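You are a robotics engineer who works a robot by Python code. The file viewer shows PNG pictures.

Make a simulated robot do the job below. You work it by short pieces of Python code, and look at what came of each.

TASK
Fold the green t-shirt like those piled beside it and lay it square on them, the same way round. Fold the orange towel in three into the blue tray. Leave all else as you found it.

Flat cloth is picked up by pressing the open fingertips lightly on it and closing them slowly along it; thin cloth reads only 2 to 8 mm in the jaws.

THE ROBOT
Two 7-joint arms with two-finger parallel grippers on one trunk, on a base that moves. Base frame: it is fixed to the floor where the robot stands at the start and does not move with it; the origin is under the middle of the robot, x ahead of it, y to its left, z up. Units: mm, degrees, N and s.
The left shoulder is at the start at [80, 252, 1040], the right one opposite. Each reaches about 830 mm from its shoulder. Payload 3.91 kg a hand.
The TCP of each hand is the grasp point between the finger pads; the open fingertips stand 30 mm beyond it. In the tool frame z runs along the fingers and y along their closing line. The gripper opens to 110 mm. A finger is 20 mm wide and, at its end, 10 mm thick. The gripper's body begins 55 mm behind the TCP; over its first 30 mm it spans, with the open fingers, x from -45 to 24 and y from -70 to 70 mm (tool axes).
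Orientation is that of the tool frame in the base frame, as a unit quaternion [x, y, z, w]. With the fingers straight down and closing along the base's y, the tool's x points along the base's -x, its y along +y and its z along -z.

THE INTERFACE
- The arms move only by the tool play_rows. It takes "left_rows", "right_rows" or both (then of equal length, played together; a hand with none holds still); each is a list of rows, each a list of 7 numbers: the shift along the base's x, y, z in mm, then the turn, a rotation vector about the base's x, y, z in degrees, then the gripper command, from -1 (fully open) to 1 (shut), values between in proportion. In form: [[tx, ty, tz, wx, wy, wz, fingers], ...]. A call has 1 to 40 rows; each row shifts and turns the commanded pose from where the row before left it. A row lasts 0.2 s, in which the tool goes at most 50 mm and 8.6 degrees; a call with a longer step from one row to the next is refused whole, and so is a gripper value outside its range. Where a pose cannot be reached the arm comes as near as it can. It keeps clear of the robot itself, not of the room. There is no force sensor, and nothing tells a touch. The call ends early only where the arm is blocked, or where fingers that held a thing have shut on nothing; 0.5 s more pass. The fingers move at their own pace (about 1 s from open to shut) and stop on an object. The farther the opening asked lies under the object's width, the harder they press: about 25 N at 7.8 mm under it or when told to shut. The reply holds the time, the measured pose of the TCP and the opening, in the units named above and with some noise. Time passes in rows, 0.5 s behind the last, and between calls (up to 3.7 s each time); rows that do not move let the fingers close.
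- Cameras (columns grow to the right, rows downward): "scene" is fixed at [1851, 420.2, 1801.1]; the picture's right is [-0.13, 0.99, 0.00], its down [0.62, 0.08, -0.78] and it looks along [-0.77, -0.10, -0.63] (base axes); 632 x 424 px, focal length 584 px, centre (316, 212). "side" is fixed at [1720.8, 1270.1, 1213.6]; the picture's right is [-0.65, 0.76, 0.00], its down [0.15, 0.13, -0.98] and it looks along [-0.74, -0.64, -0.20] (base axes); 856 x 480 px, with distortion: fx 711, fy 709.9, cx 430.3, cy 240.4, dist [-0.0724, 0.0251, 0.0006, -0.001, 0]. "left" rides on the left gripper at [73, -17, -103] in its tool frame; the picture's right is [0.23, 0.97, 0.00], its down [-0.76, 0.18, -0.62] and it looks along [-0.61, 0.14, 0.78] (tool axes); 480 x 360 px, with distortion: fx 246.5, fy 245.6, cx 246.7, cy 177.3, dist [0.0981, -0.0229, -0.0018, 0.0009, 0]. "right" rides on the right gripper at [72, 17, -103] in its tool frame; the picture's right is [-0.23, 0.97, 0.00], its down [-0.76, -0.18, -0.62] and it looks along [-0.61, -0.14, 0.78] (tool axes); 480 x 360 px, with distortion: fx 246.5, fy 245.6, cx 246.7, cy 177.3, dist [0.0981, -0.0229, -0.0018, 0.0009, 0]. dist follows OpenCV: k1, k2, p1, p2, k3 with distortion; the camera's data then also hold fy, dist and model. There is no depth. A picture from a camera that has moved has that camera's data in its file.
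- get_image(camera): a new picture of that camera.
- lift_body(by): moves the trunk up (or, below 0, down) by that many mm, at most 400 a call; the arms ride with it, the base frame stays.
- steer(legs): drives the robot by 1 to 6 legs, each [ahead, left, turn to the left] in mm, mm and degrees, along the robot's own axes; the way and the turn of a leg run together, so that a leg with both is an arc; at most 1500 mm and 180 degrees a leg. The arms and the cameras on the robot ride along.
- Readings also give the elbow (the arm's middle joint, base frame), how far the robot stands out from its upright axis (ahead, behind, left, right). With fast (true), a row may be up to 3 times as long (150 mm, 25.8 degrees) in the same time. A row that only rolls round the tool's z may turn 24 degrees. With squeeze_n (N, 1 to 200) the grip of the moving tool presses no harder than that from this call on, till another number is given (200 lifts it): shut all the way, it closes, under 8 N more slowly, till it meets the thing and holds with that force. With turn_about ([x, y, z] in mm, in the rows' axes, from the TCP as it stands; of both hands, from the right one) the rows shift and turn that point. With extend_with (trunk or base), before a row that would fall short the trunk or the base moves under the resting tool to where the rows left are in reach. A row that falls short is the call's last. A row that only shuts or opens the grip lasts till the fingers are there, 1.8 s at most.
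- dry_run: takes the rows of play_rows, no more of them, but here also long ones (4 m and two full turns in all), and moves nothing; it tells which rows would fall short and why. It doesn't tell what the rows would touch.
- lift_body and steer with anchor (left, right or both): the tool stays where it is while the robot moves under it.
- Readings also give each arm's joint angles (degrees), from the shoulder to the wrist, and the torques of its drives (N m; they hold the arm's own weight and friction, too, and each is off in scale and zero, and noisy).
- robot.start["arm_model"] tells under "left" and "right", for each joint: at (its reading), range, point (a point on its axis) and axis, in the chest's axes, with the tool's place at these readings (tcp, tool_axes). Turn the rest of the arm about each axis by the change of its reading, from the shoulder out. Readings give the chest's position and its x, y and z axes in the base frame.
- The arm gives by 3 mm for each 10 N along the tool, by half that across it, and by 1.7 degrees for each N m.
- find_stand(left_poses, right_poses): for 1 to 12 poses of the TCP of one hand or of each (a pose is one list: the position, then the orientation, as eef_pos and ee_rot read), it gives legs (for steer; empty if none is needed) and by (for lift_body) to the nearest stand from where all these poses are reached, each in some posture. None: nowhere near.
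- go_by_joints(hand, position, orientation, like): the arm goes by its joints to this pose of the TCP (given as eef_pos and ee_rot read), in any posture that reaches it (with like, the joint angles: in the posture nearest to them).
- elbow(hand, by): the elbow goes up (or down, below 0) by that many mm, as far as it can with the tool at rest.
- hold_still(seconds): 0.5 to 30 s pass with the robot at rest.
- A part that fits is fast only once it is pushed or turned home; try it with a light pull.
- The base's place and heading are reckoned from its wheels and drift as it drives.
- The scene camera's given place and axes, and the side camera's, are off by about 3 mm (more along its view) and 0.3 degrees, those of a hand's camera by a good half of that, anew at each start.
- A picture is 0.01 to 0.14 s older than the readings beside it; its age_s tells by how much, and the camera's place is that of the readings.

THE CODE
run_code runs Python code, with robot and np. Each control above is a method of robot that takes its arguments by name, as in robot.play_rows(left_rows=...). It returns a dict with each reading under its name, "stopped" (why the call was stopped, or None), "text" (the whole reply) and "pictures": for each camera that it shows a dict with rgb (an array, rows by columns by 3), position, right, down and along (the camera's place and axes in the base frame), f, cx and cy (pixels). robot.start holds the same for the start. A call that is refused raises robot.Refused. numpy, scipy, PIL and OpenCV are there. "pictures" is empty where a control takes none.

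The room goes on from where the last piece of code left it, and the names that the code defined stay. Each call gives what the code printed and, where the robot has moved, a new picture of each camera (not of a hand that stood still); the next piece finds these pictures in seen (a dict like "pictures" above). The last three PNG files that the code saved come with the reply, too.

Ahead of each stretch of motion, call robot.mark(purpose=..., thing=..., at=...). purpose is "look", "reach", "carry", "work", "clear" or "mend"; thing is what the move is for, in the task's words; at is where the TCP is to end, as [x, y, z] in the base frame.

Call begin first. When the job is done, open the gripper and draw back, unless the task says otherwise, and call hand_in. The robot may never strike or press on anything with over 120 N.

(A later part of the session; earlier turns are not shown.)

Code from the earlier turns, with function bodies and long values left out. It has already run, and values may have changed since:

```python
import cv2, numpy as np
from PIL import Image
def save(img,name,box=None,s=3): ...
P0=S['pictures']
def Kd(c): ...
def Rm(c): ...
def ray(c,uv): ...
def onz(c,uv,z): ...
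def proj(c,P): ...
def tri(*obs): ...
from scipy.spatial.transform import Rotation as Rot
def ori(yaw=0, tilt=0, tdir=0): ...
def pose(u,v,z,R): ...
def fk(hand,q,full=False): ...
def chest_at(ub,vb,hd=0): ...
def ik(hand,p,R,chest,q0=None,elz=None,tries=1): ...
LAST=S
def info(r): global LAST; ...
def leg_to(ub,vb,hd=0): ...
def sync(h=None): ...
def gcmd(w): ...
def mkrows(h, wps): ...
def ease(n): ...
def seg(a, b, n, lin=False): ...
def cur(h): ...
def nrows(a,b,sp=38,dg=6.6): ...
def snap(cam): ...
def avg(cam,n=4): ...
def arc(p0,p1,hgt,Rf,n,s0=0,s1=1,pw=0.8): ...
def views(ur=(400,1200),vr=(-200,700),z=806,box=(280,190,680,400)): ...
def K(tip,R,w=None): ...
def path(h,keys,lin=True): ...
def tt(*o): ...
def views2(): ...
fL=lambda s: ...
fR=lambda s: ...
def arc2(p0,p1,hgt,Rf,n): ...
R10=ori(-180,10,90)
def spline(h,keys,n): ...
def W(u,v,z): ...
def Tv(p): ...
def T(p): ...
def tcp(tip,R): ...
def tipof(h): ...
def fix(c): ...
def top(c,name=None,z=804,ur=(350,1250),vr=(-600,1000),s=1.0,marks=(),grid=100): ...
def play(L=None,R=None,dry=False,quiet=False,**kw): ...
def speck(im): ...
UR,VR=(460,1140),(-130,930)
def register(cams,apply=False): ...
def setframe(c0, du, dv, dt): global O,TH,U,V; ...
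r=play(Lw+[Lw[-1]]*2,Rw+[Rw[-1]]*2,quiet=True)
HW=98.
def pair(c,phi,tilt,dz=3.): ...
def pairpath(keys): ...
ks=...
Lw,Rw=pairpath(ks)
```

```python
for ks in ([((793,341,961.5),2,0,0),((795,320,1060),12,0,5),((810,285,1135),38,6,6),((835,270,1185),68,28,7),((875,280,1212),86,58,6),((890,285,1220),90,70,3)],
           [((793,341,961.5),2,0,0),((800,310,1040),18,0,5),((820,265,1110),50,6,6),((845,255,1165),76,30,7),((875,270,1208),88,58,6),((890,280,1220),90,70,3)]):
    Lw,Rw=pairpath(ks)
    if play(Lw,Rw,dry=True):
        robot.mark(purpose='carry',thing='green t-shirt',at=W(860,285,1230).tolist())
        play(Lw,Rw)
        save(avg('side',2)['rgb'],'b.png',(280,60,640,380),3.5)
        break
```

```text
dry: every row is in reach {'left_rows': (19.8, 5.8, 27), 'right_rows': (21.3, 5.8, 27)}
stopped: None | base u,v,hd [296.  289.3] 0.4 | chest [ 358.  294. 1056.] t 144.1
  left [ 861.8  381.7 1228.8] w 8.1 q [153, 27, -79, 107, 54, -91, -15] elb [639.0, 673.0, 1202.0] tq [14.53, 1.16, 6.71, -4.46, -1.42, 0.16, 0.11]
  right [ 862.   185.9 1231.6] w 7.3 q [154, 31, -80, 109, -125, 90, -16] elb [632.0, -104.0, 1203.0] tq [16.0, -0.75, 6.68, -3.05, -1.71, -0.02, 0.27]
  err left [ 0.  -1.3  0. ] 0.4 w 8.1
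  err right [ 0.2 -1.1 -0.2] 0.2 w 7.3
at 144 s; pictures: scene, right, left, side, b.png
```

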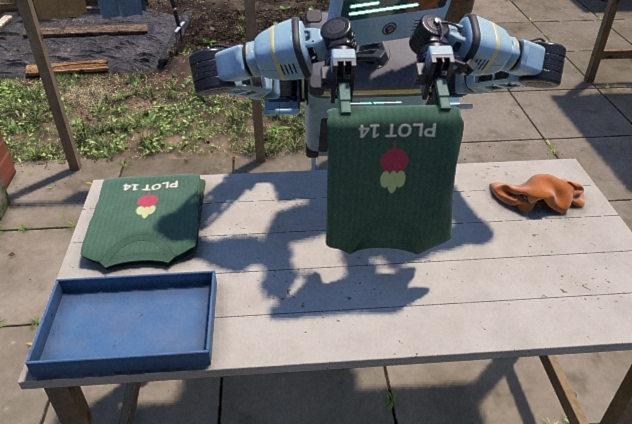

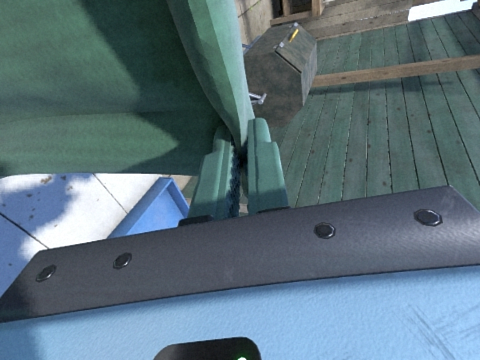

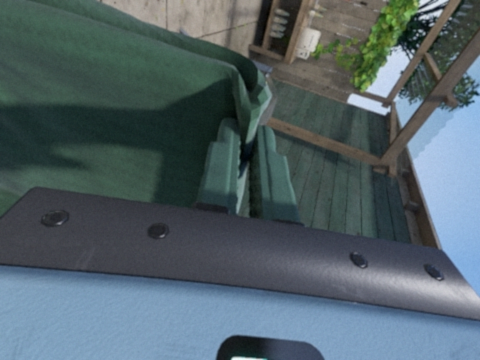

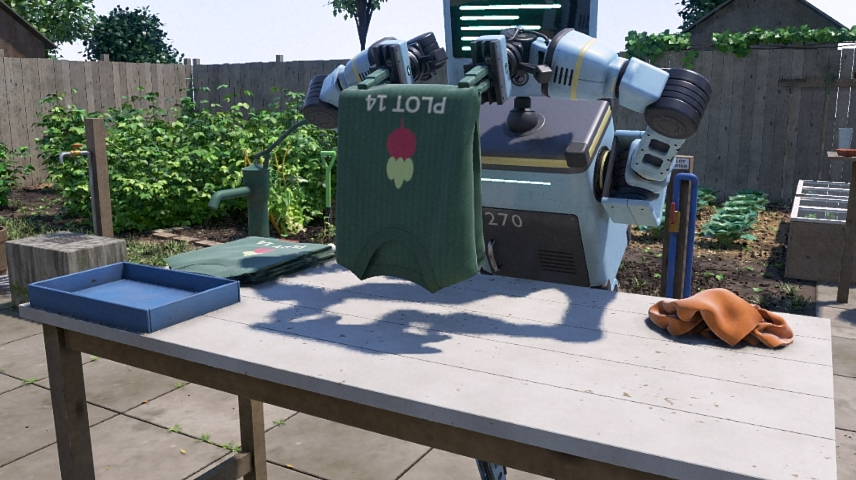

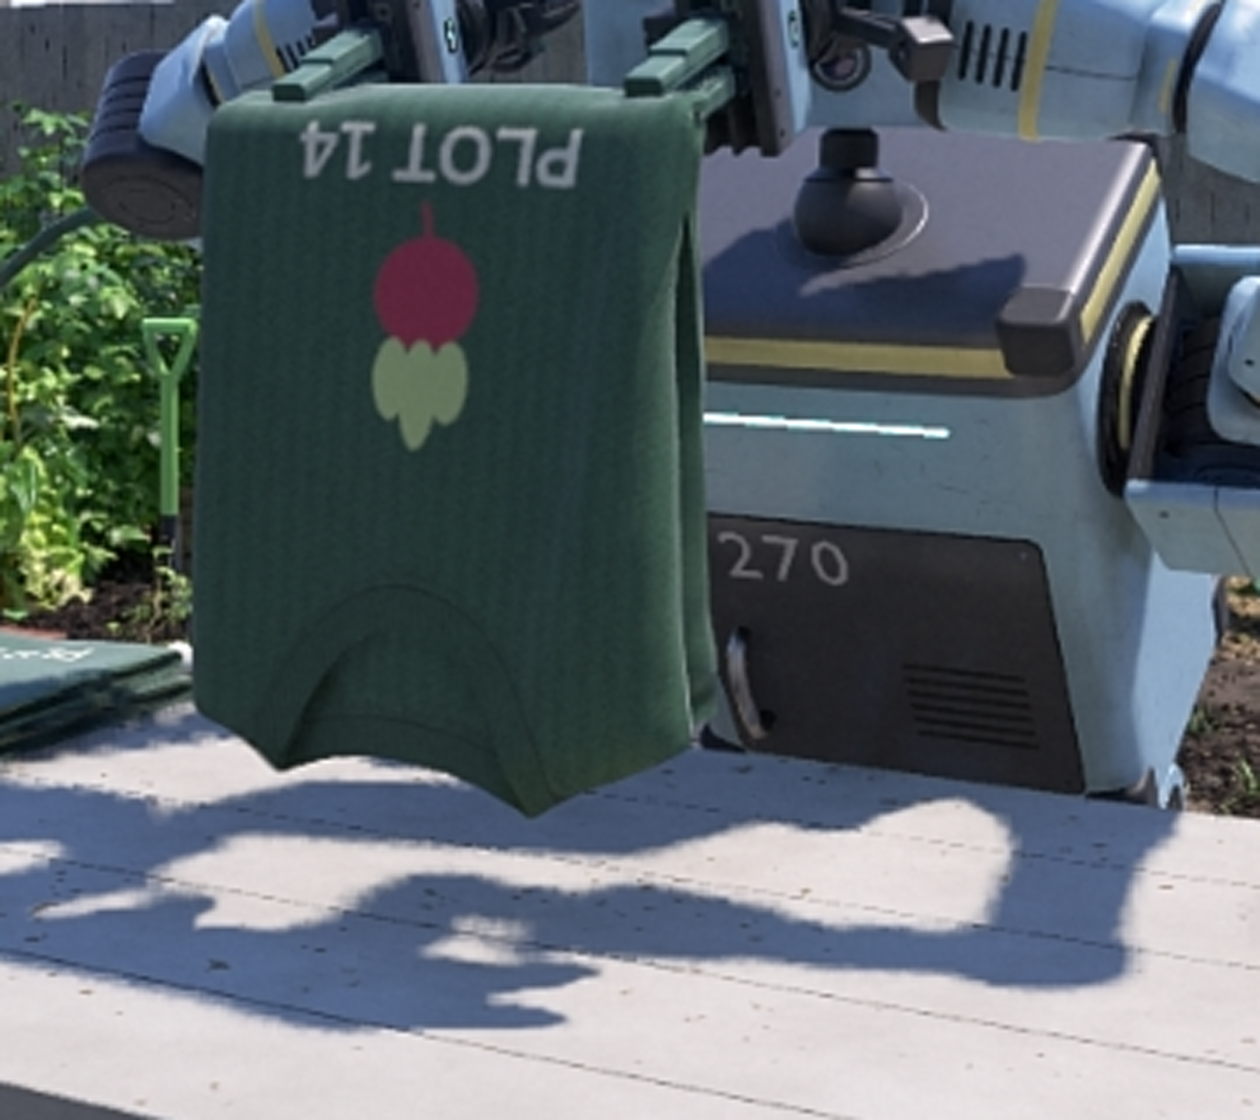

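```python
P9={k:avg(k,4) for k in ('scene','side')}
s9,d9=fix(P9['scene']),fix(P9['side'])
def upper_tip(h):
    p=np.array(LAST[h+'_eef_pos']);R=Rot.from_quat(LAST[h+'_ee_rot']);w=LAST[h+'_gripper_width']
    c=[p+R.apply([0,s*(w/2+5),30]) for s in (1,-1)];return max(c,key=lambda a:a[2])
print('L',tt((s9,(445,111)),(d9,(462,85))),T(upper_tip('left')).round(1))
print('R',tt((s9,(345.5,112)),(d9,(362.6,86.6))),T(upper_tip('right')).round(1))
print('collar',tt((s9,(417,254)),(d9,(432,293.7))),tt((s9,(343,253)),(d9,(360,280))))
def overlay(c,pts,box,s,name):
    im=cv2.resize(c['rgb'][box[1]:box[3],box[0]:box[2]],None,fx=s,fy=s,interpolation=cv2.INTER_CUBIC)
    for p in proj(c,pts): cv2.circle(im,(int((p[0]-box[0]+.5)*s),int((p[1]-box[1]+.5)*s)),4,(255,0,255),-1)
    Image.fromarray(im).save(name)
overlay(s9,[upper_tip('left'),upper_tip('right')],(315,80,475,265),7,'a.png')
overlay(d9,[upper_tip('left'),upper_tip('right')],(330,55,500,125),8,'b.png')
def speck(im):
    f=im.astype(np.float32)+4;g=np.log(f[...,2]+f[...,1])
    bh=cv2.morphologyEx(cv2.GaussianBlur(g,(0,0),1.0),cv2.MORPH_BLACKHAT,cv2.getStructuringElement(cv2.MORPH_ELLIPSE,(17,17)))
    fb=cv2.blur(f,(11,11));r_,g_,b_=fb[...,0],fb[...,1],fb[...,2]
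    ok=((b_>0.9*g_)&(r_<1.25*b_)&(r_>0.93*g_-0.25*(b_-g_)*3)&(b_>85)).astype(np.uint8)
    ok=cv2.erode(cv2.morphologyEx(ok,cv2.MORPH_CLOSE,np.ones((13,13),np.uint8)),np.ones((15,15),np.uint8))
    return np.minimum(bh,0.25),ok.astype(np.float32)
```

```text
L (array([ 887.6,  367.9, 1232.5]), [[0.2, -0.3], [-0.2, 0.3]]) [ 893.1  381.5 1226.9]
R (array([ 878.7,  169.6, 1232.8]), [[-0.3, 0.4], [0.4, -0.5]]) [ 893.1  186.  1229.4]
collar (array([933.7, 338.5, 890.3]), [[-0.1, 0.2], [0.2, -0.2]]) (array([907.4, 173.1, 885.1]), [[0.5, -0.9], [-0.9, 0.9]])
at 146 s; pictures: a.png, b.png
```

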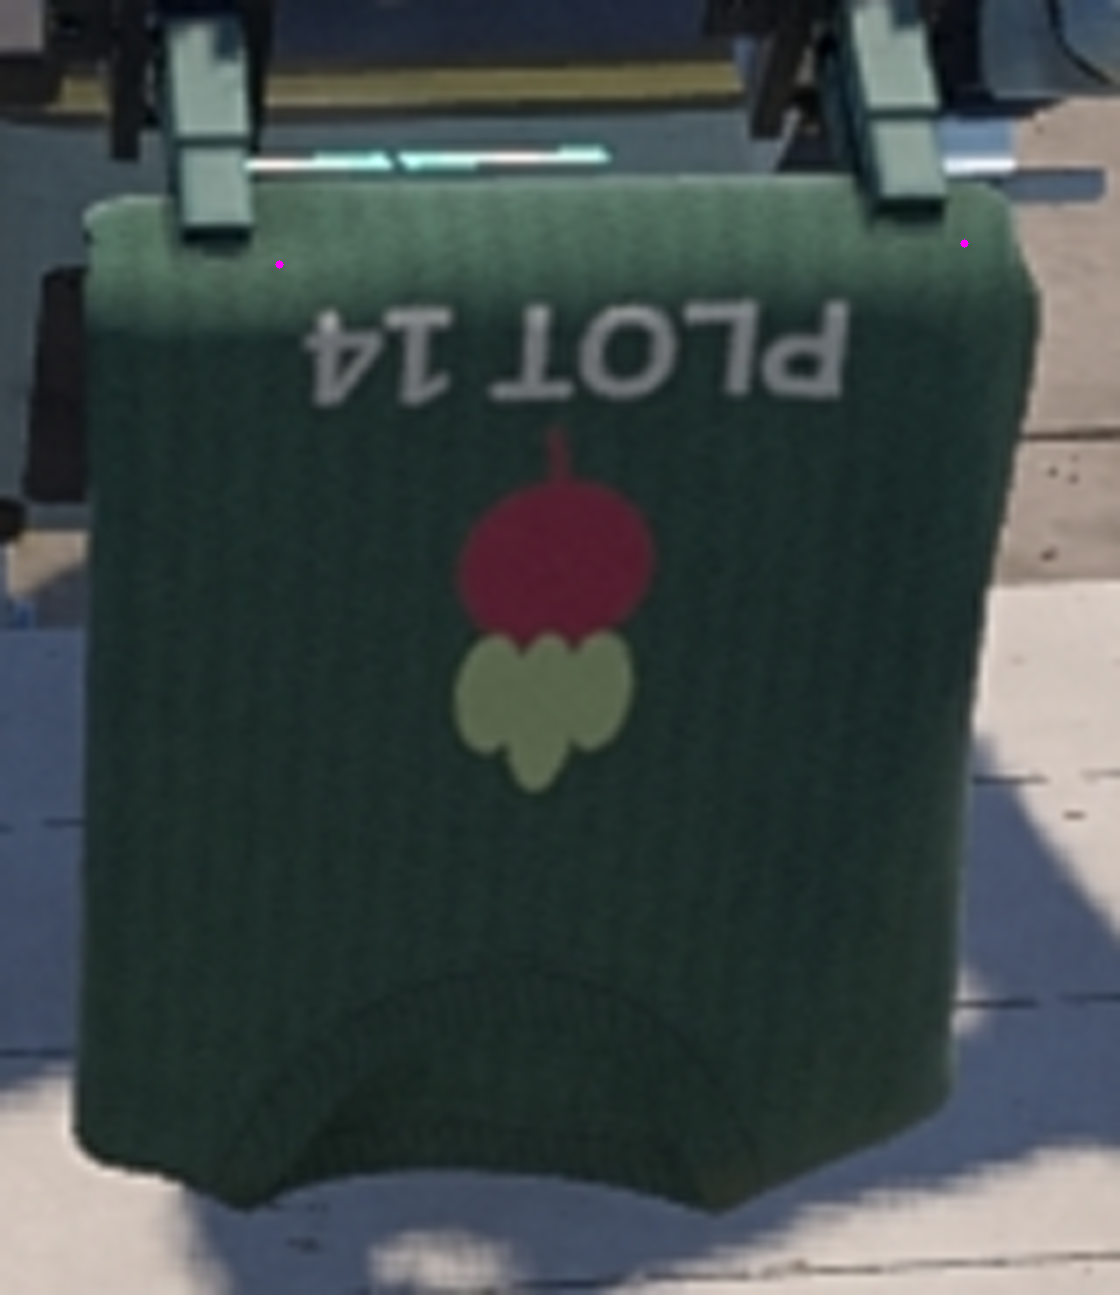

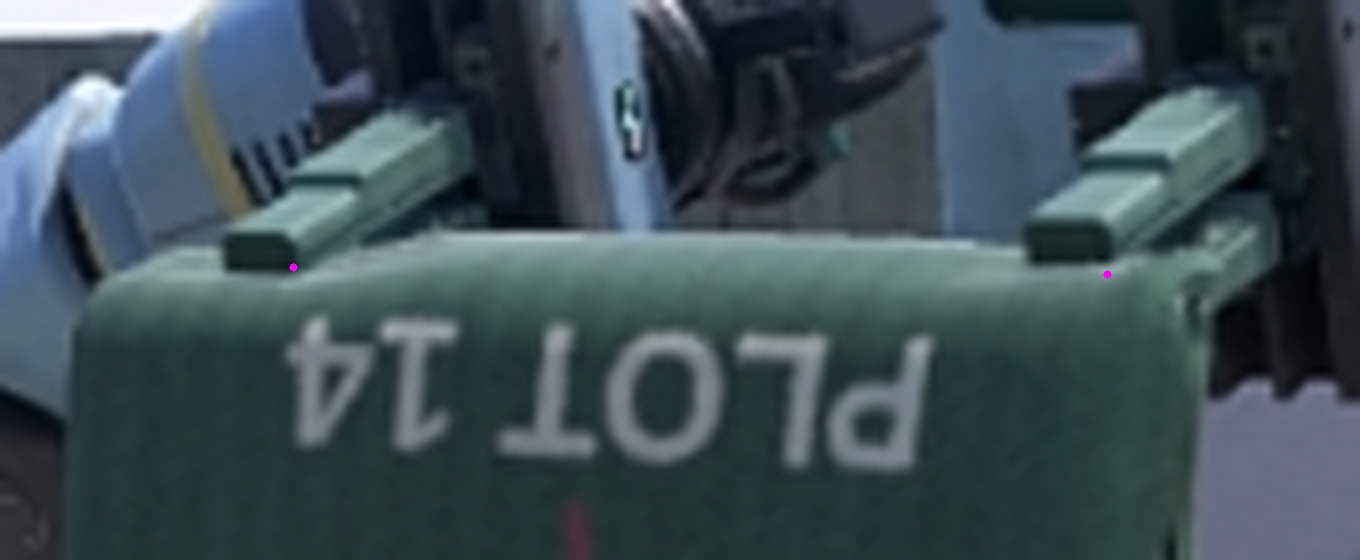

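```python
setframe((893,284),-10,-15,-2.1)
info(LAST)
robot.mark(purpose='carry',thing='green t-shirt',at=W(585,-320,1230).tolist())
r=robot.steer(legs=[leg_to(15,-320,0)]);info(r);sync()
robot.hold_still(seconds=0.8)
P10={k:avg(k,4) for k in ('scene','side')}
s9,d9=fix(P10['scene']),fix(P10['side'])
def around(c,p,hw,hh):
    x,y=proj(c,p)[0];x0=int(max(0,x-hw));y0=int(max(0,y-hh));return (x0,y0,x0+2*hw,y0+2*hh)
mid=(upper_tip('left')+upper_tip('right'))/2
b1=around(s9,mid-[0,0,170],85,105);b2=around(d9,mid-[0,0,170],100,115);print(b1,b2)
overlay(s9,[upper_tip('left'),upper_tip('right')],b1,6,'a.png')
overlay(d9,[upper_tip('left'),upper_tip('right')],b2,6,'b.png')
```

```text
stopped: None | base u,v,hd [286.6 296.1] -1.7 | chest [ 349.  298. 1056.] t 144.1
  left [ 855.4  367.8 1228.8] w 8.1 q [153, 27, -79, 107, 54, -91, -15] elb [643.0, 667.0, 1202.0] tq [14.53, 1.16, 6.71, -4.46, -1.42, 0.16, 0.11]
  right [ 848.4  172.1 1231.6] w 7.3 q [154, 31, -80, 109, -125, 90, -16] elb [608.0, -109.0, 1203.0] tq [16.0, -0.75, 6.68, -3.05, -1.71, -0.02, 0.27]
stopped: None | base u,v,hd [  15.4 -319.1] 0.6 | chest [  79. -321. 1056.] t 151.2
  left [ 582.7 -230.9 1228.4] w 8.1 q [153, 27, -79, 107, 54, -91, -15] elb [357.0, 61.0, 1202.0] tq [15.16, 1.73, 6.53, -4.0, -1.46, -0.01, 0.15]
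  right [ 583.7 -426.2 1231.5] w 7.3 q [154, 31, -80, 109, -125, 90, -16] elb [357.0, -717.0, 1203.0] tq [16.24, -0.51, 6.7, -2.93, -1.53, -0.1, 0.18]
(43, 25, 213, 235) (156, 46, 356, 276)
at 153 s; pictures: scene, right, left, side, a.png, b.png
```

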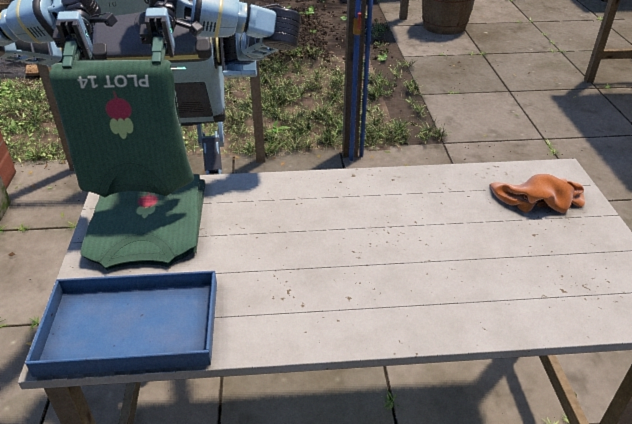

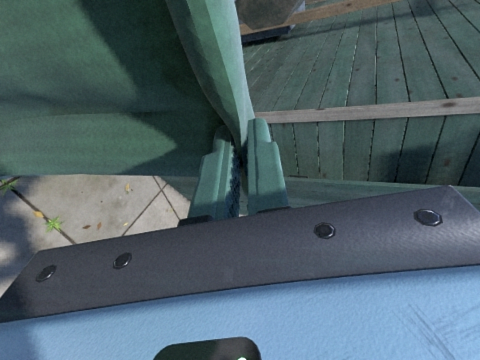

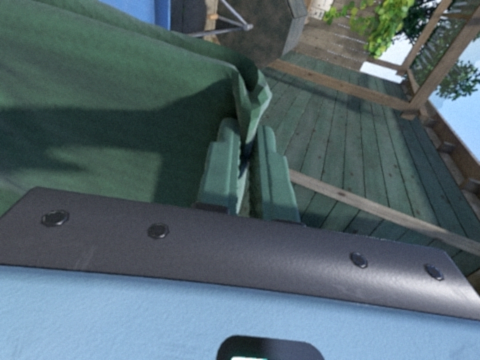

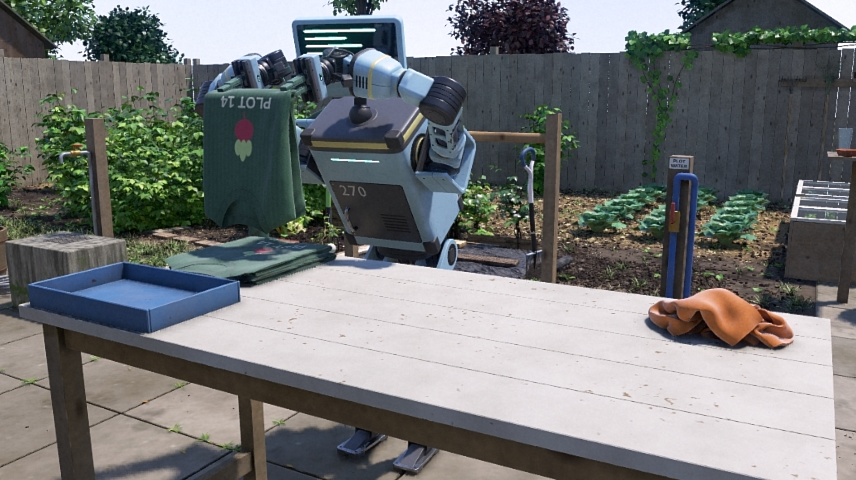

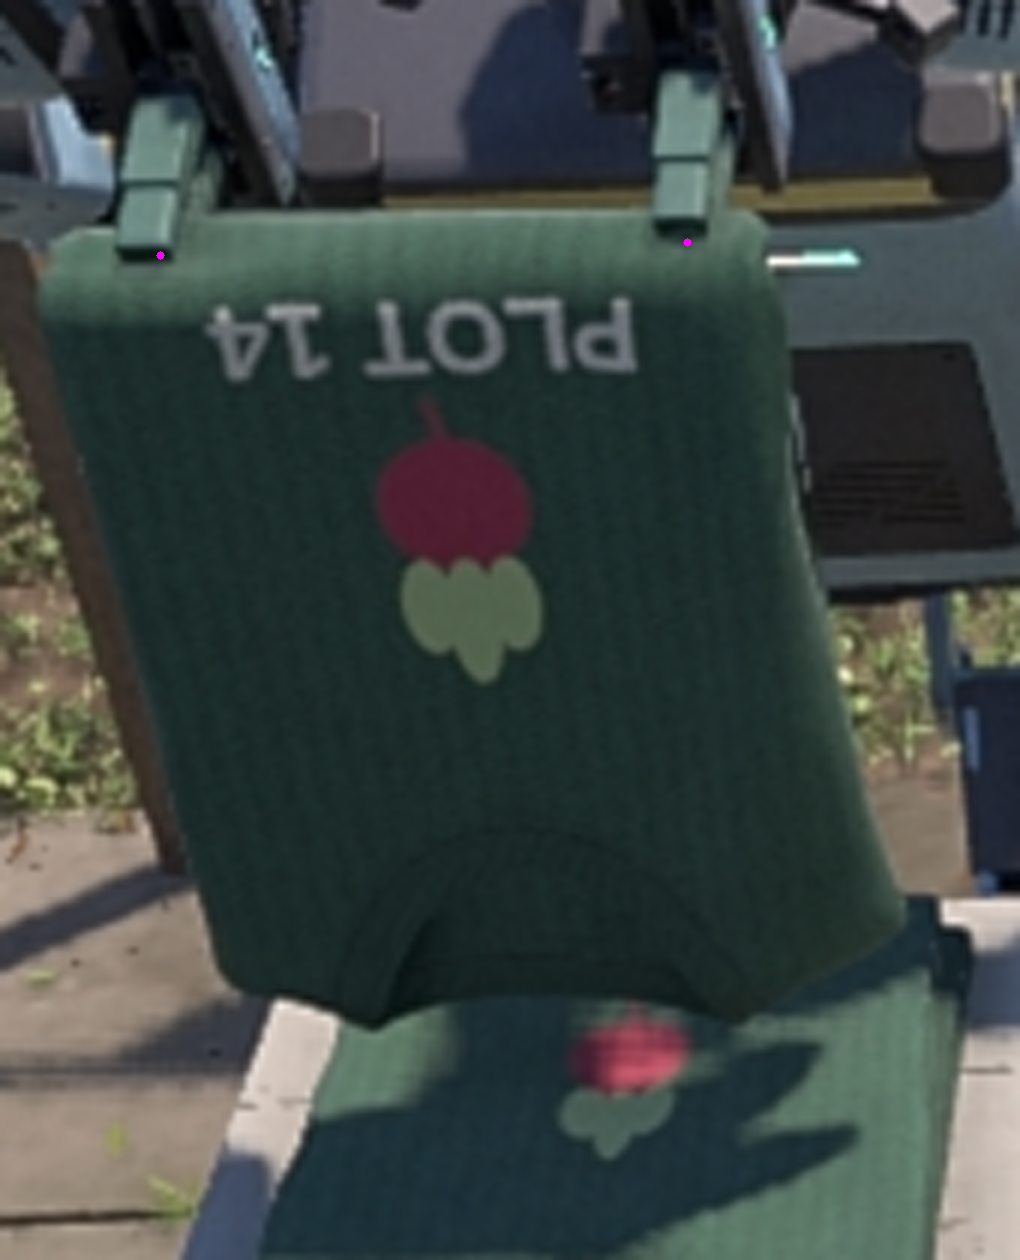

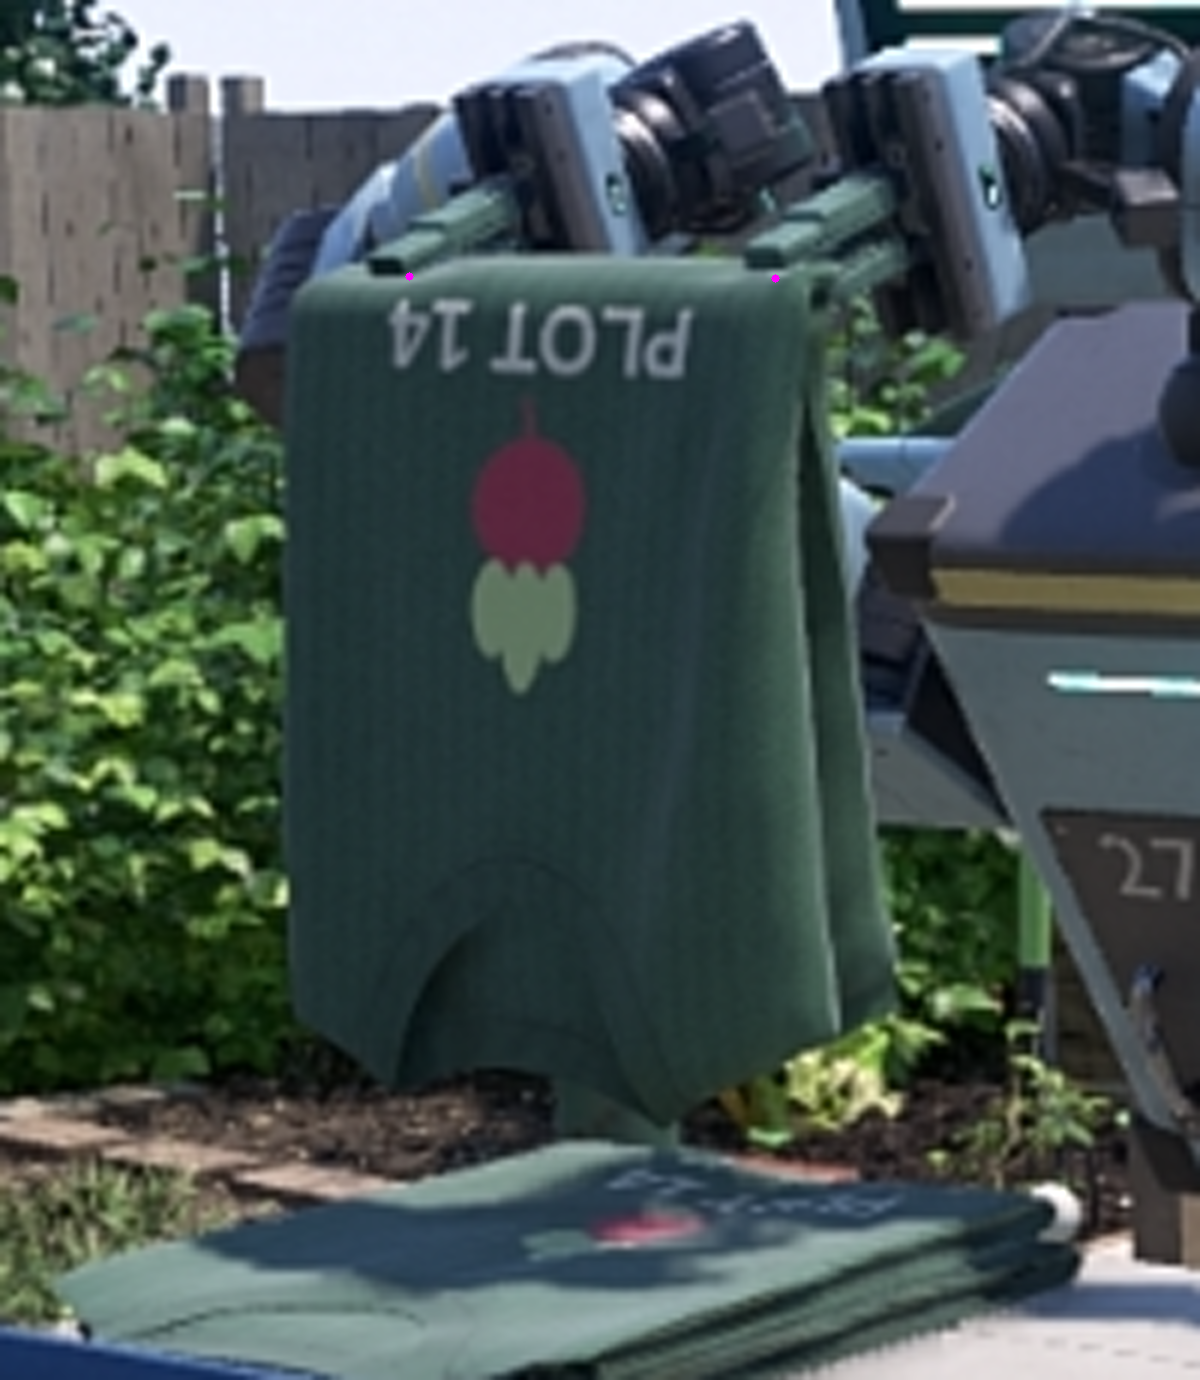

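```python
def pa(x,y,b=b1,s=6): return (b[0]+x/s-.5,b[1]+y/s-.5)
def pb(x,y,b=b2,s=6): return (b[0]+x/s-.5,b[1]+y/s-.5)
print('fL',tt((s9,pa(678,230)),(d9,pb(762,261))),T(upper_tip('left')).round(1))
print('fR',tt((s9,pa(142,255)),(d9,pb(386,266))),T(upper_tip('right')).round(1))
print('collarL',tt((s9,pa(740,1025)),(d9,pb(668,1128))))
print('collarR',tt((s9,pa(372,1030)),(d9,pb(398,1088))))
print('shL',tt((s9,pa(905,922)),(d9,pb(836,1035))))
print('shR',tt((s9,pa(228,982)),(d9,pb(297,1015))))
print('radish',tt((s9,pa(452,498)),(d9,pb(528,503))))
print('topL',tt((s9,pa(765,232)),(d9,pb(825,272))),'topR',tt((s9,pa(50,250)),(d9,pb(300,288))))
p,v=ray(d9,pb(895,1005))
for vv in (-190,-200,-210): print('hem corner',T(p+v*((vv-T(p)[1])/Tv(v)[1])).round())
s0,d0=fix(P0['scene']),fix(P0['side'])
print('pile radish',tt((s0,(147.5,200.3)),(d0,(263.3,250))))
print('pile corners',tt((s0,(199.5,174)),(d0,(331,245))),tt((s0,(104,179)),(d0,(251,236))),tt((s0,(81,254)),(d0,(165,259))),tt((s0,(195.5,246)),(d0,(255,273))))
acc=0;wt=0
for c in (P10['scene'],P9['scene']):
    im=top(fix(c),None,z=801,ur=UR,vr=VR,s=1,grid=0);b,ok=speck(im);ok*=(cv2.erode(cv2.medianBlur(im[...,0],15),np.ones((15,15),np.uint8))>140);acc=acc+b*ok;wt=wt+ok
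REF=acc/np.maximum(wt,1);REFOK=(wt>0).astype(np.float32)
Image.fromarray(np.clip(np.dstack([REF*1500,REF*1500,REFOK*60]),0,255).astype(np.uint8)).save('c.png')
```

```text
fL (array([ 618.7, -232.9, 1233.6]), [[-0.1, 0.1], [0.2, -0.1]]) [ 614.  -230.9 1226.7]
fR (array([ 623.8, -429.7, 1233.6]), [[-0.1, 0.1], [0.1, -0.0]]) [ 614.8 -426.  1229.3]
collarL (array([ 665.3, -258.6,  892.7]), [[-0.1, 0.2], [0.2, -0.1]])
collarR (array([ 657.1, -414.6,  893.9]), [[-0.1, 0.1], [0.1, -0.0]])
shL (array([ 650.9, -183.8,  933.5]), [[0.1, -0.3], [-0.2, 0.2]])
shR (array([ 658.5, -468.2,  922. ]), [[-0.3, 0.6], [0.5, -0.4]])
radish (array([ 649.1, -331.6, 1139.7]), [[-0.3, 0.6], [0.5, -0.4]])
topL (array([ 617.4, -201.6, 1230. ]), [[-0.3, 0.6], [0.5, -0.5]]) topR (array([ 628.4, -466.5, 1230.9]), [[-1.7, 3.5], [2.5, -2.5]])
hem corner [ 605. -190.  939.]
hem corner [ 593. -200.  936.]
hem corner [ 580. -210.  934.]
pile radish (array([ 607.3, -323.9,  835. ]), [[-0.3, 0.5], [0.5, -0.4]])
pile corners (array([ 501.8, -191. ,  841.2]), [[-0.1, 0.1], [0.2, -0.1]]) (array([ 506.1, -457.8,  841.2]), [[-0.3, 0.5], [0.5, -0.4]]) (array([ 810.2, -452.9,  837. ]), [[0.0, -0.1], [-0.0, 0.1]]) (array([ 798.6, -179.9,  832.9]), [[0.1, -0.2], [-0.2, 0.2]])
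at 153 s; pictures: c.png
```

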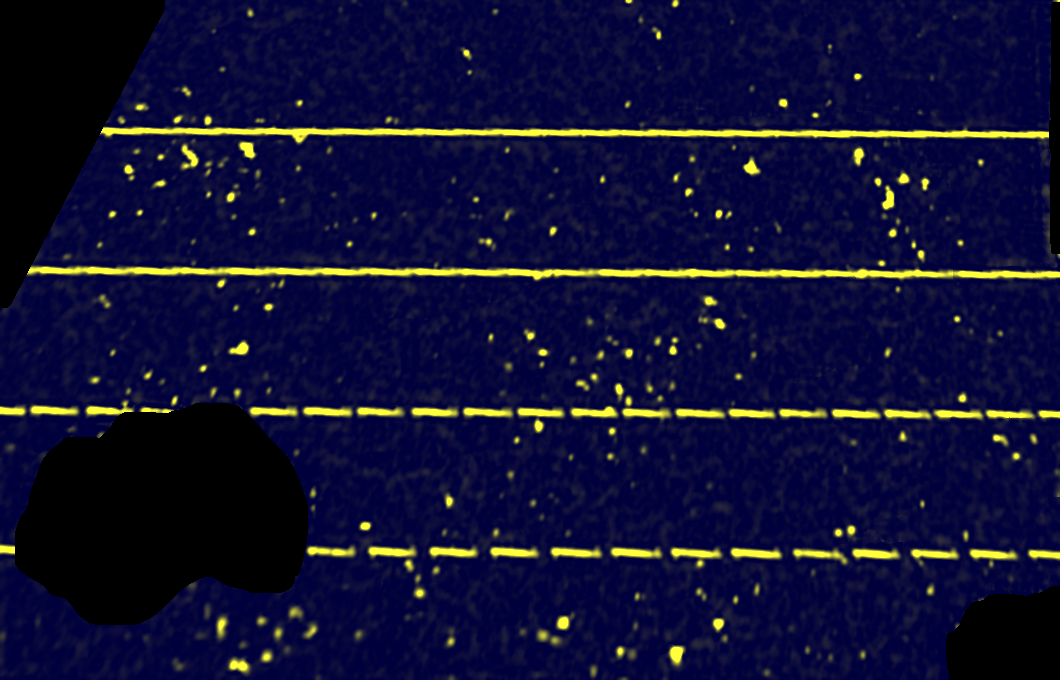

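```python
setframe((614,-328),7,-3,0.8)
c0=(tipof('left')+tipof('right'))/2;d=tipof('left')-tipof('right');ph0=np.degrees(np.arctan2(d[1],d[0]));print(c0,ph0)
ks=[(c0,ph0,70,0),((740,-325,1212),91,74,6),((820,-321,1190),91,78,5),((842,-321,1160),91,78,3),((842,-321,1132),91,76,3)]
Lw,Rw=pairpath(ks)
def pileviews():
    top(fix(avg('scene',3)),'a.png',z=850,ur=(420,980),vr=(-560,-100),s=2,grid=50)
    save(avg('side',3)['rgb'],'b.png',(110,110,380,320),5)
if play(Lw,Rw,dry=True):
    robot.mark(purpose='carry',thing='green t-shirt',at=W(492,-321,865).tolist())
    play(Lw,Rw);pileviews()
```

```text
[ 618.38149537 -331.48071747 1219.65531174] 91.0812418406228
dry: every row is in reach {'left_rows': (20.3, 0.8, 17), 'right_rows': (20.2, 0.9, 17)}
stopped: None | base u,v,hd [  22.4 -330.2] 1.5 | chest [  87. -330. 1056.] t 158.6
  left [ 811.7 -222.1 1137.4] w 8.1 q [136, 15, -87, 66, 34, -57, -23] elb [414.0, -10.0, 1121.0] tq [21.68, 1.87, 7.37, -1.71, -1.21, 0.2, 0.12]
  right [ 815.3 -417.6 1140.5] w 7.3 q [138, 18, -89, 68, -145, 57, -22] elb [428.0, -645.0, 1127.0] tq [23.38, 1.44, 7.18, -2.12, -1.3, -0.18, 0.15]
  err left [ 0.5  1.5 -0.4] 0.4 w 8.1
  err right [ 0.7  1.9 -0.3] 0.3 w 7.3
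at 159 s; pictures: scene, right, left, side, a.png, b.png
```

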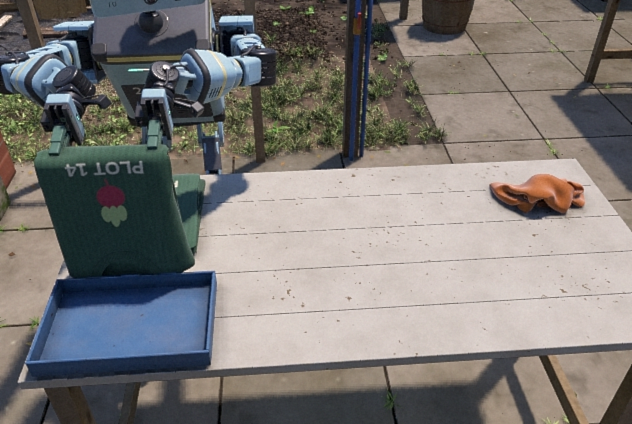

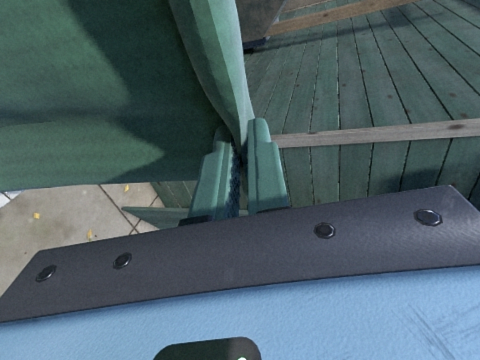

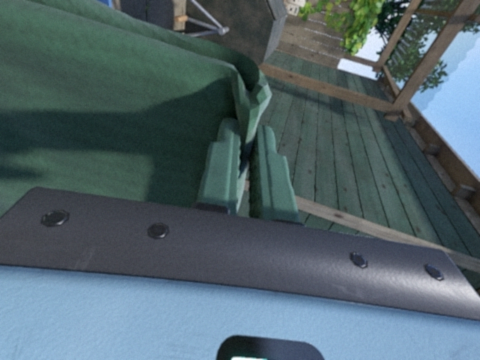

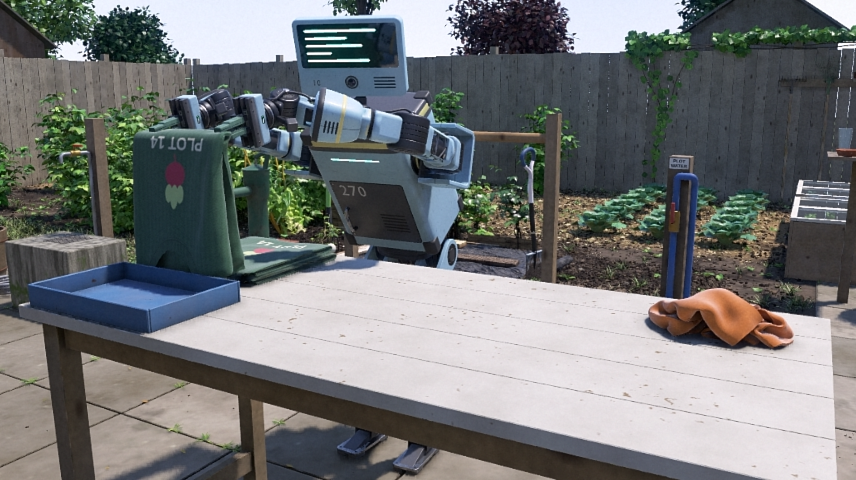

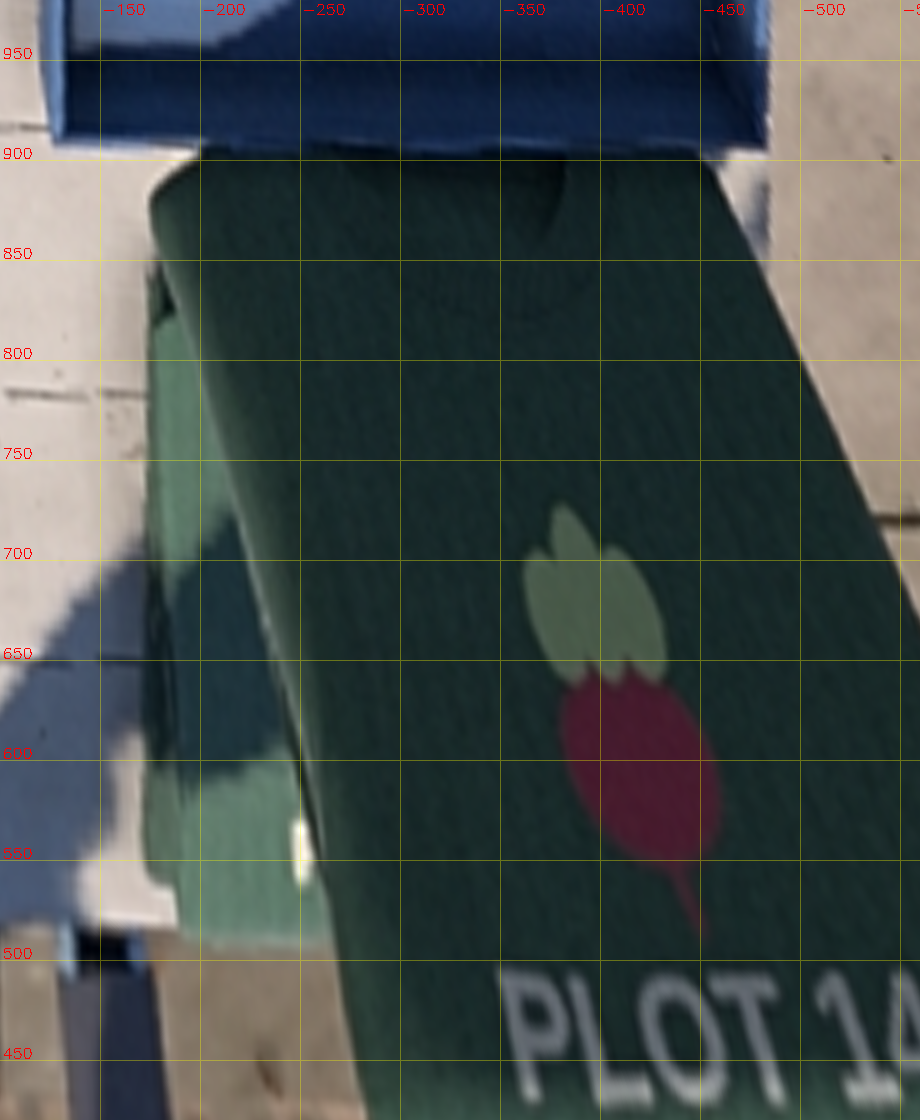

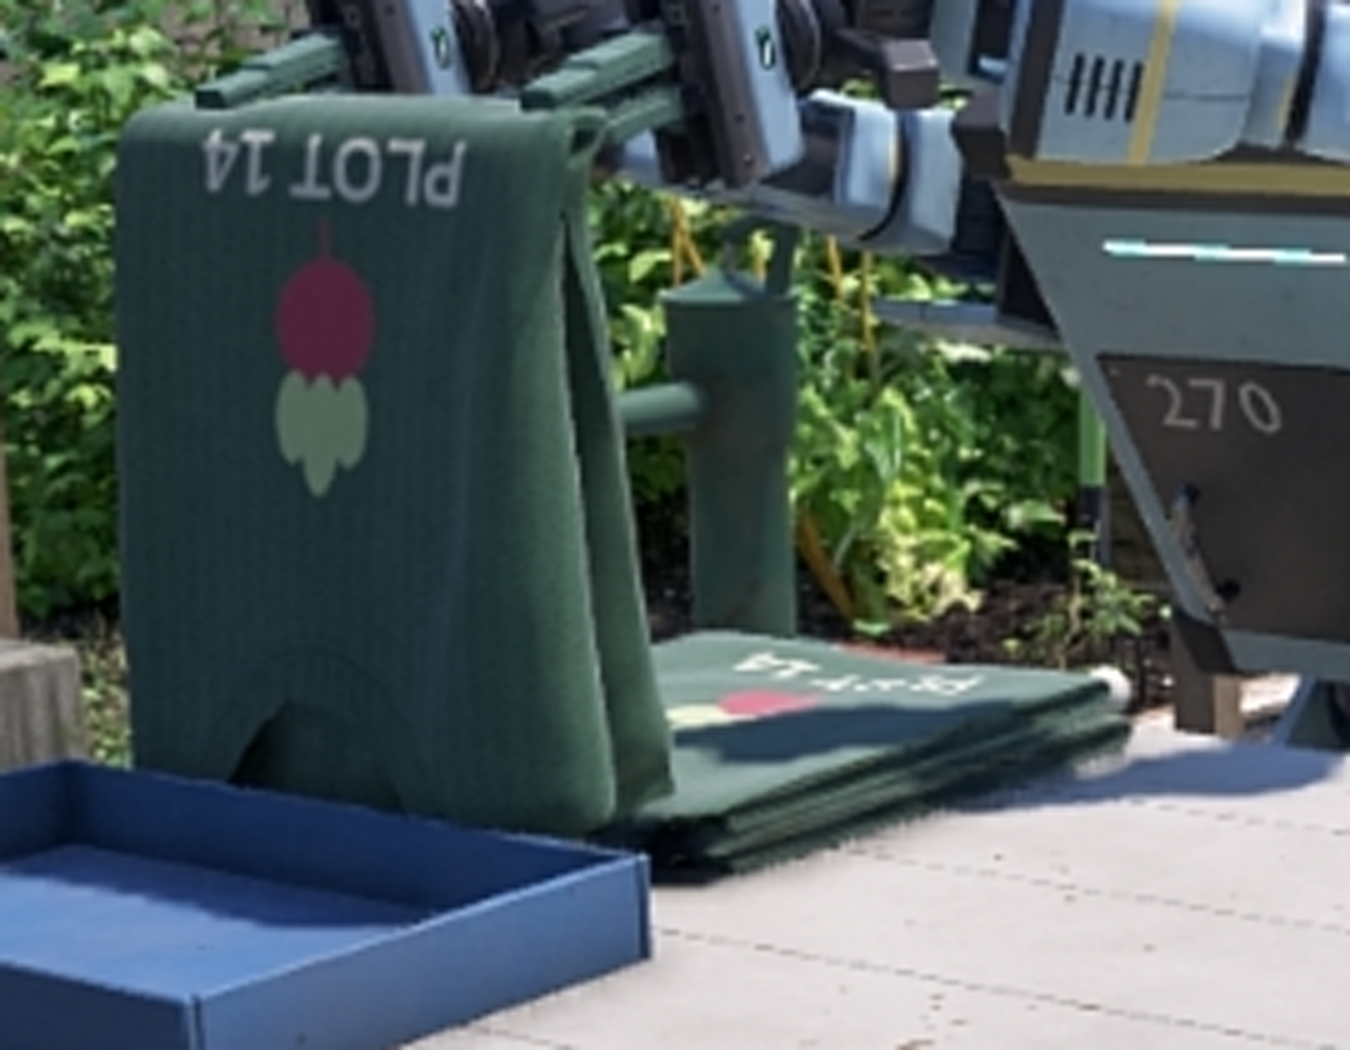

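```python
ks=[((842,-321,1132),91,76,0),((818,-321,1114),91,76,3),((728,-321,1076),91,74,6),((632,-321,1016),91,72,7)]
Lw,Rw=pairpath(ks)
if play(Lw,Rw,dry=True):
    robot.mark(purpose='carry',thing='green t-shirt',at=W(492,-321,865).tolist())
    play(Lw,Rw);pileviews()
```

```text
dry: every row is in reach {'left_rows': (16.2, 0.3, 16), 'right_rows': (16.2, 0.3, 16)}
stopped: None | base u,v,hd [  22.4 -330.2] 1.5 | chest [  87. -330. 1055.] t 162.9
  left [ 602.4 -222.5 1023. ] w 8.1 q [131, 32, -91, 123, 25, -90, 1] elb [388.0, 80.0, 1084.0] tq [15.88, 1.0, 7.8, -1.53, -1.19, -0.21, 0.09]
  right [ 606.  -418.4 1026.1] w 7.3 q [133, 33, -93, 124, -154, 90, 2] elb [405.0, -731.0, 1092.0] tq [17.41, -0.48, 7.69, -1.39, -1.21, 0.3, 0.16]
  err left [ 0.6  1.  -0.8] 0.2 w 8.1
  err right [ 0.8  1.1 -0.7] 0.5 w 7.3
at 163 s; pictures: scene, right, left, side, a.png, b.png
```

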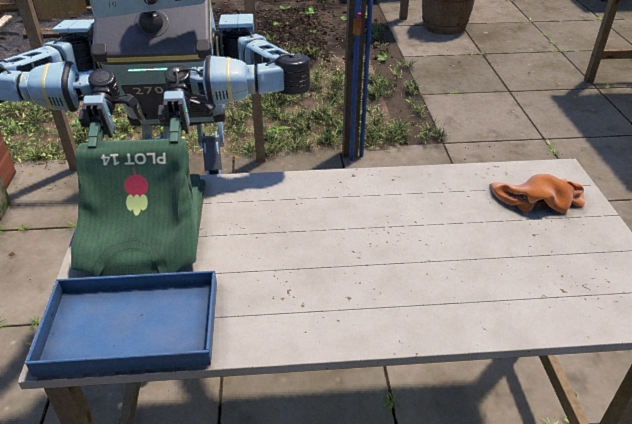

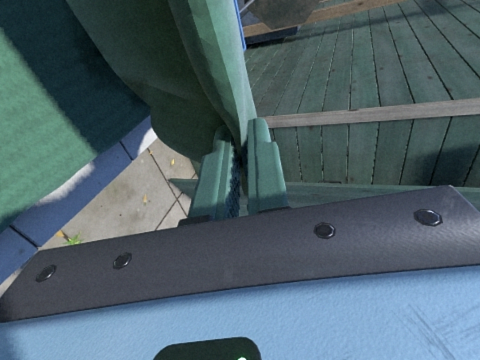

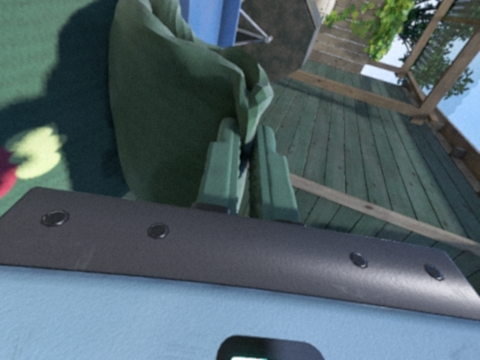

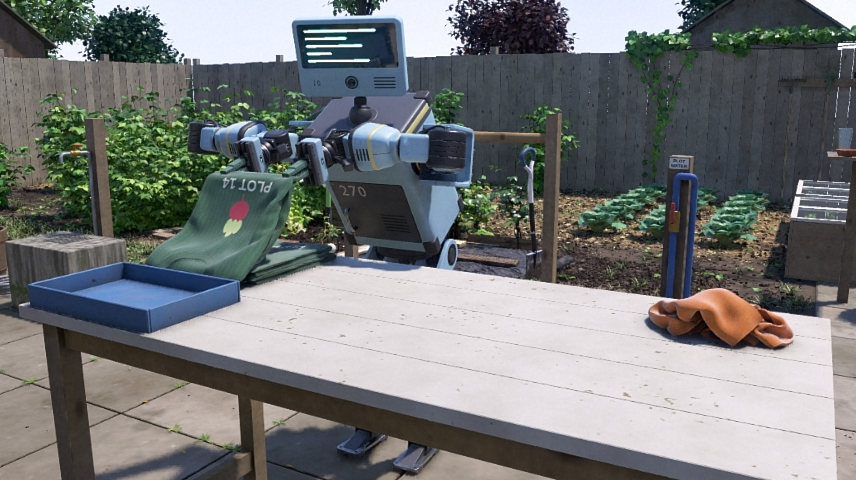

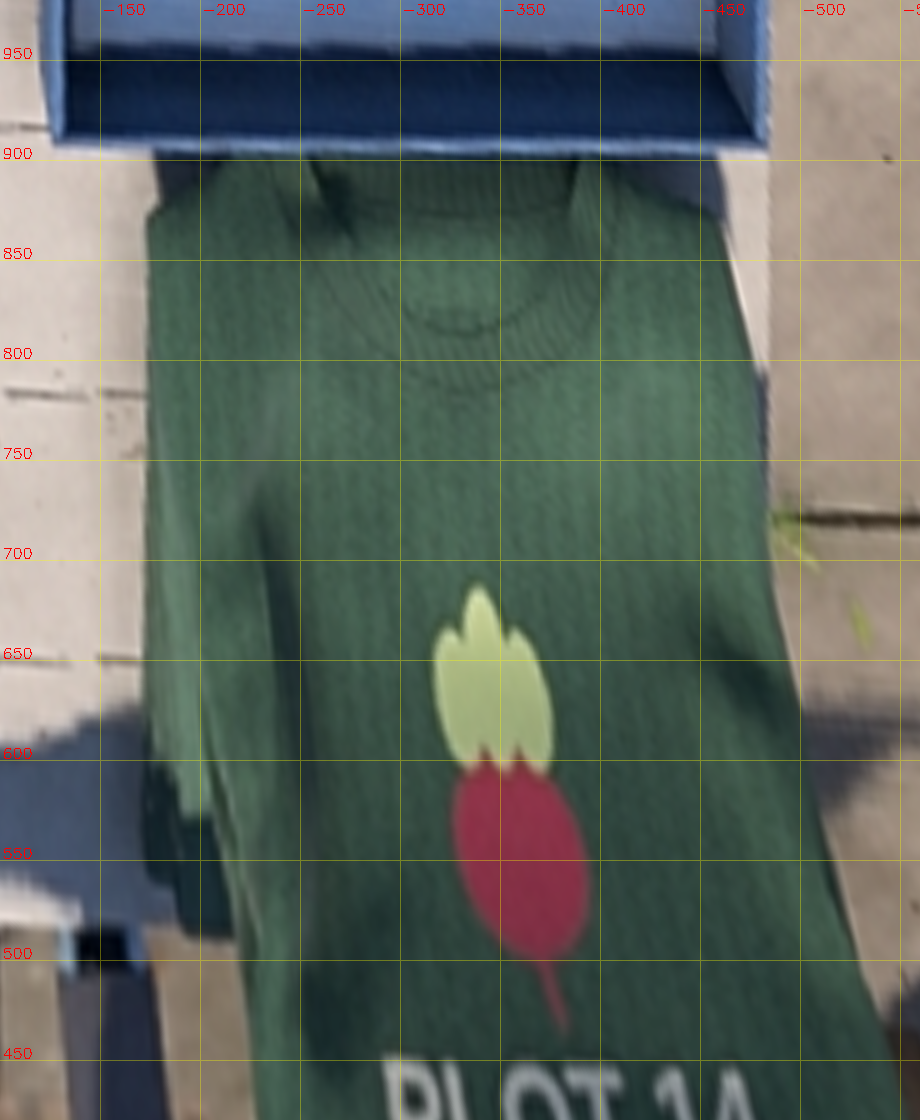

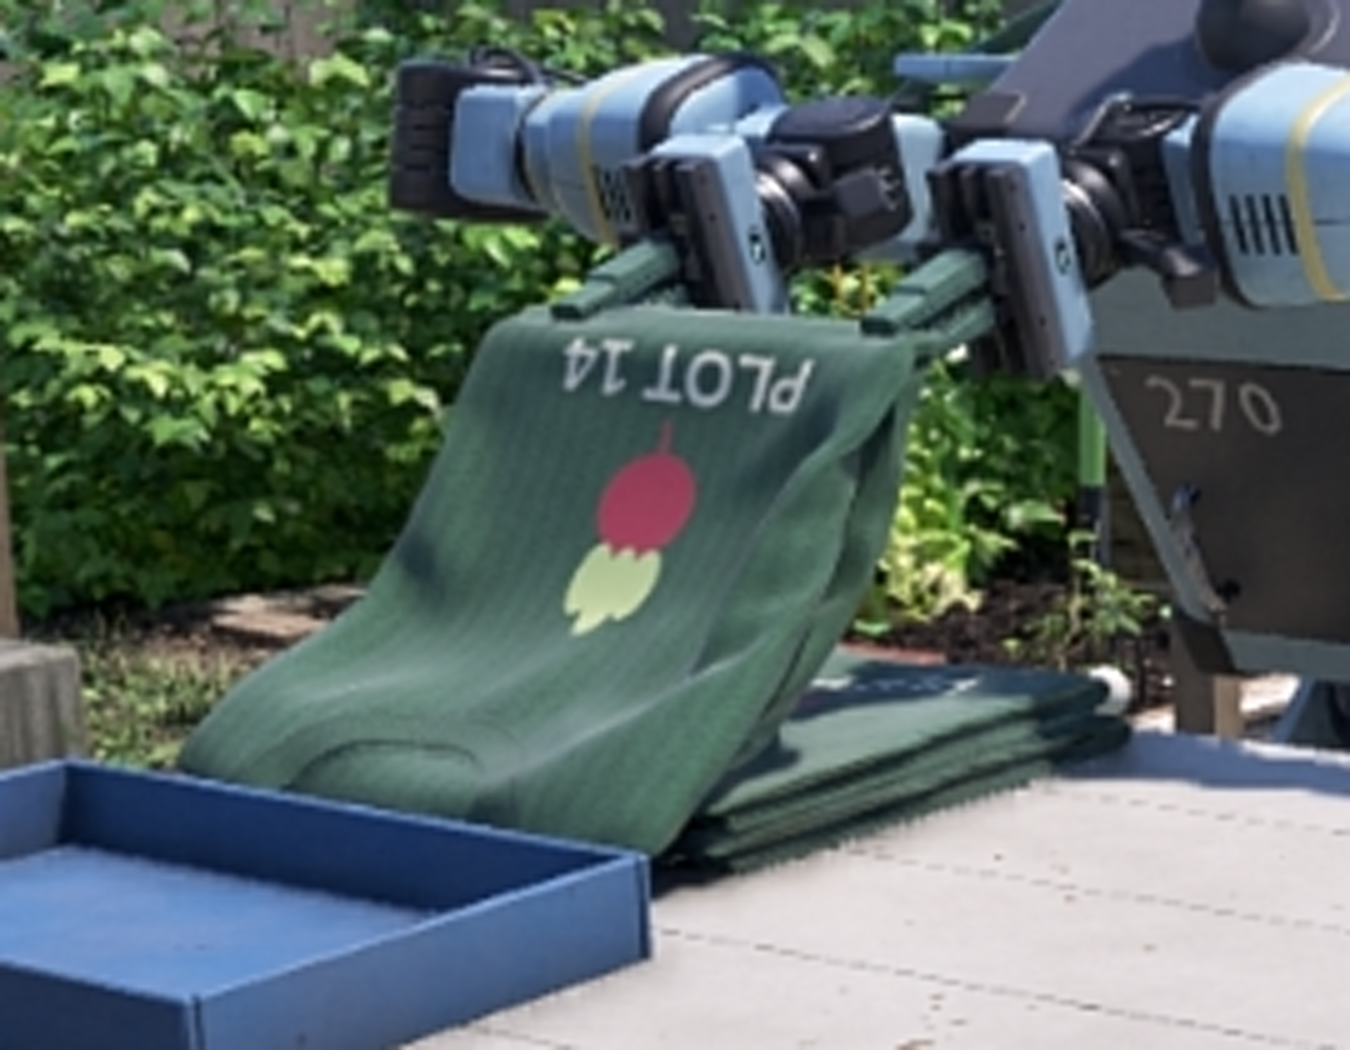

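```python
ks=[((632,-321,1016),91,72,0),((566,-322,945),91,70,6),((535,-322,892),91,70,5),((524,-322,864),91,70,4)]
Lw,Rw=pairpath(ks)
def pileviews(z=855):
    top(fix(avg('scene',3)),'a.png',z=z,ur=(420,980),vr=(-560,-100),s=2,grid=50)
    save(avg('side',3)['rgb'],'b.png',(140,190,380,310),6)
if play(Lw,Rw,dry=True):
    play(Lw,Rw);pileviews()
```

```text
dry: every row is in reach {'left_rows': (16.0, 0.3, 15), 'right_rows': (16.0, 0.3, 15)}
stopped: None | base u,v,hd [  22.4 -330.2] 1.5 | chest [  86. -330. 1055.] t 166.8
  left [ 495.  -222.6  871.9] w 8.1 q [116, 29, -108, 138, 4, -106, 17] elb [394.0, 67.0, 998.0] tq [14.17, 1.04, 6.63, 2.02, -0.99, -0.43, 0.07]
  right [ 498.7 -418.4  875.8] w 7.3 q [136, 20, -125, 139, -163, 104, 38] elb [429.0, -666.0, 1096.0] tq [16.44, 0.32, 6.12, 0.69, -0.66, 0.79, 0.17]
  err left [ 0.9  1.9 -0.9] 0.1 w 8.1
  err right [1.2 2.1 0. ] 0.2 w 7.3
at 168 s; pictures: scene, right, left, side, a.png, b.png
```

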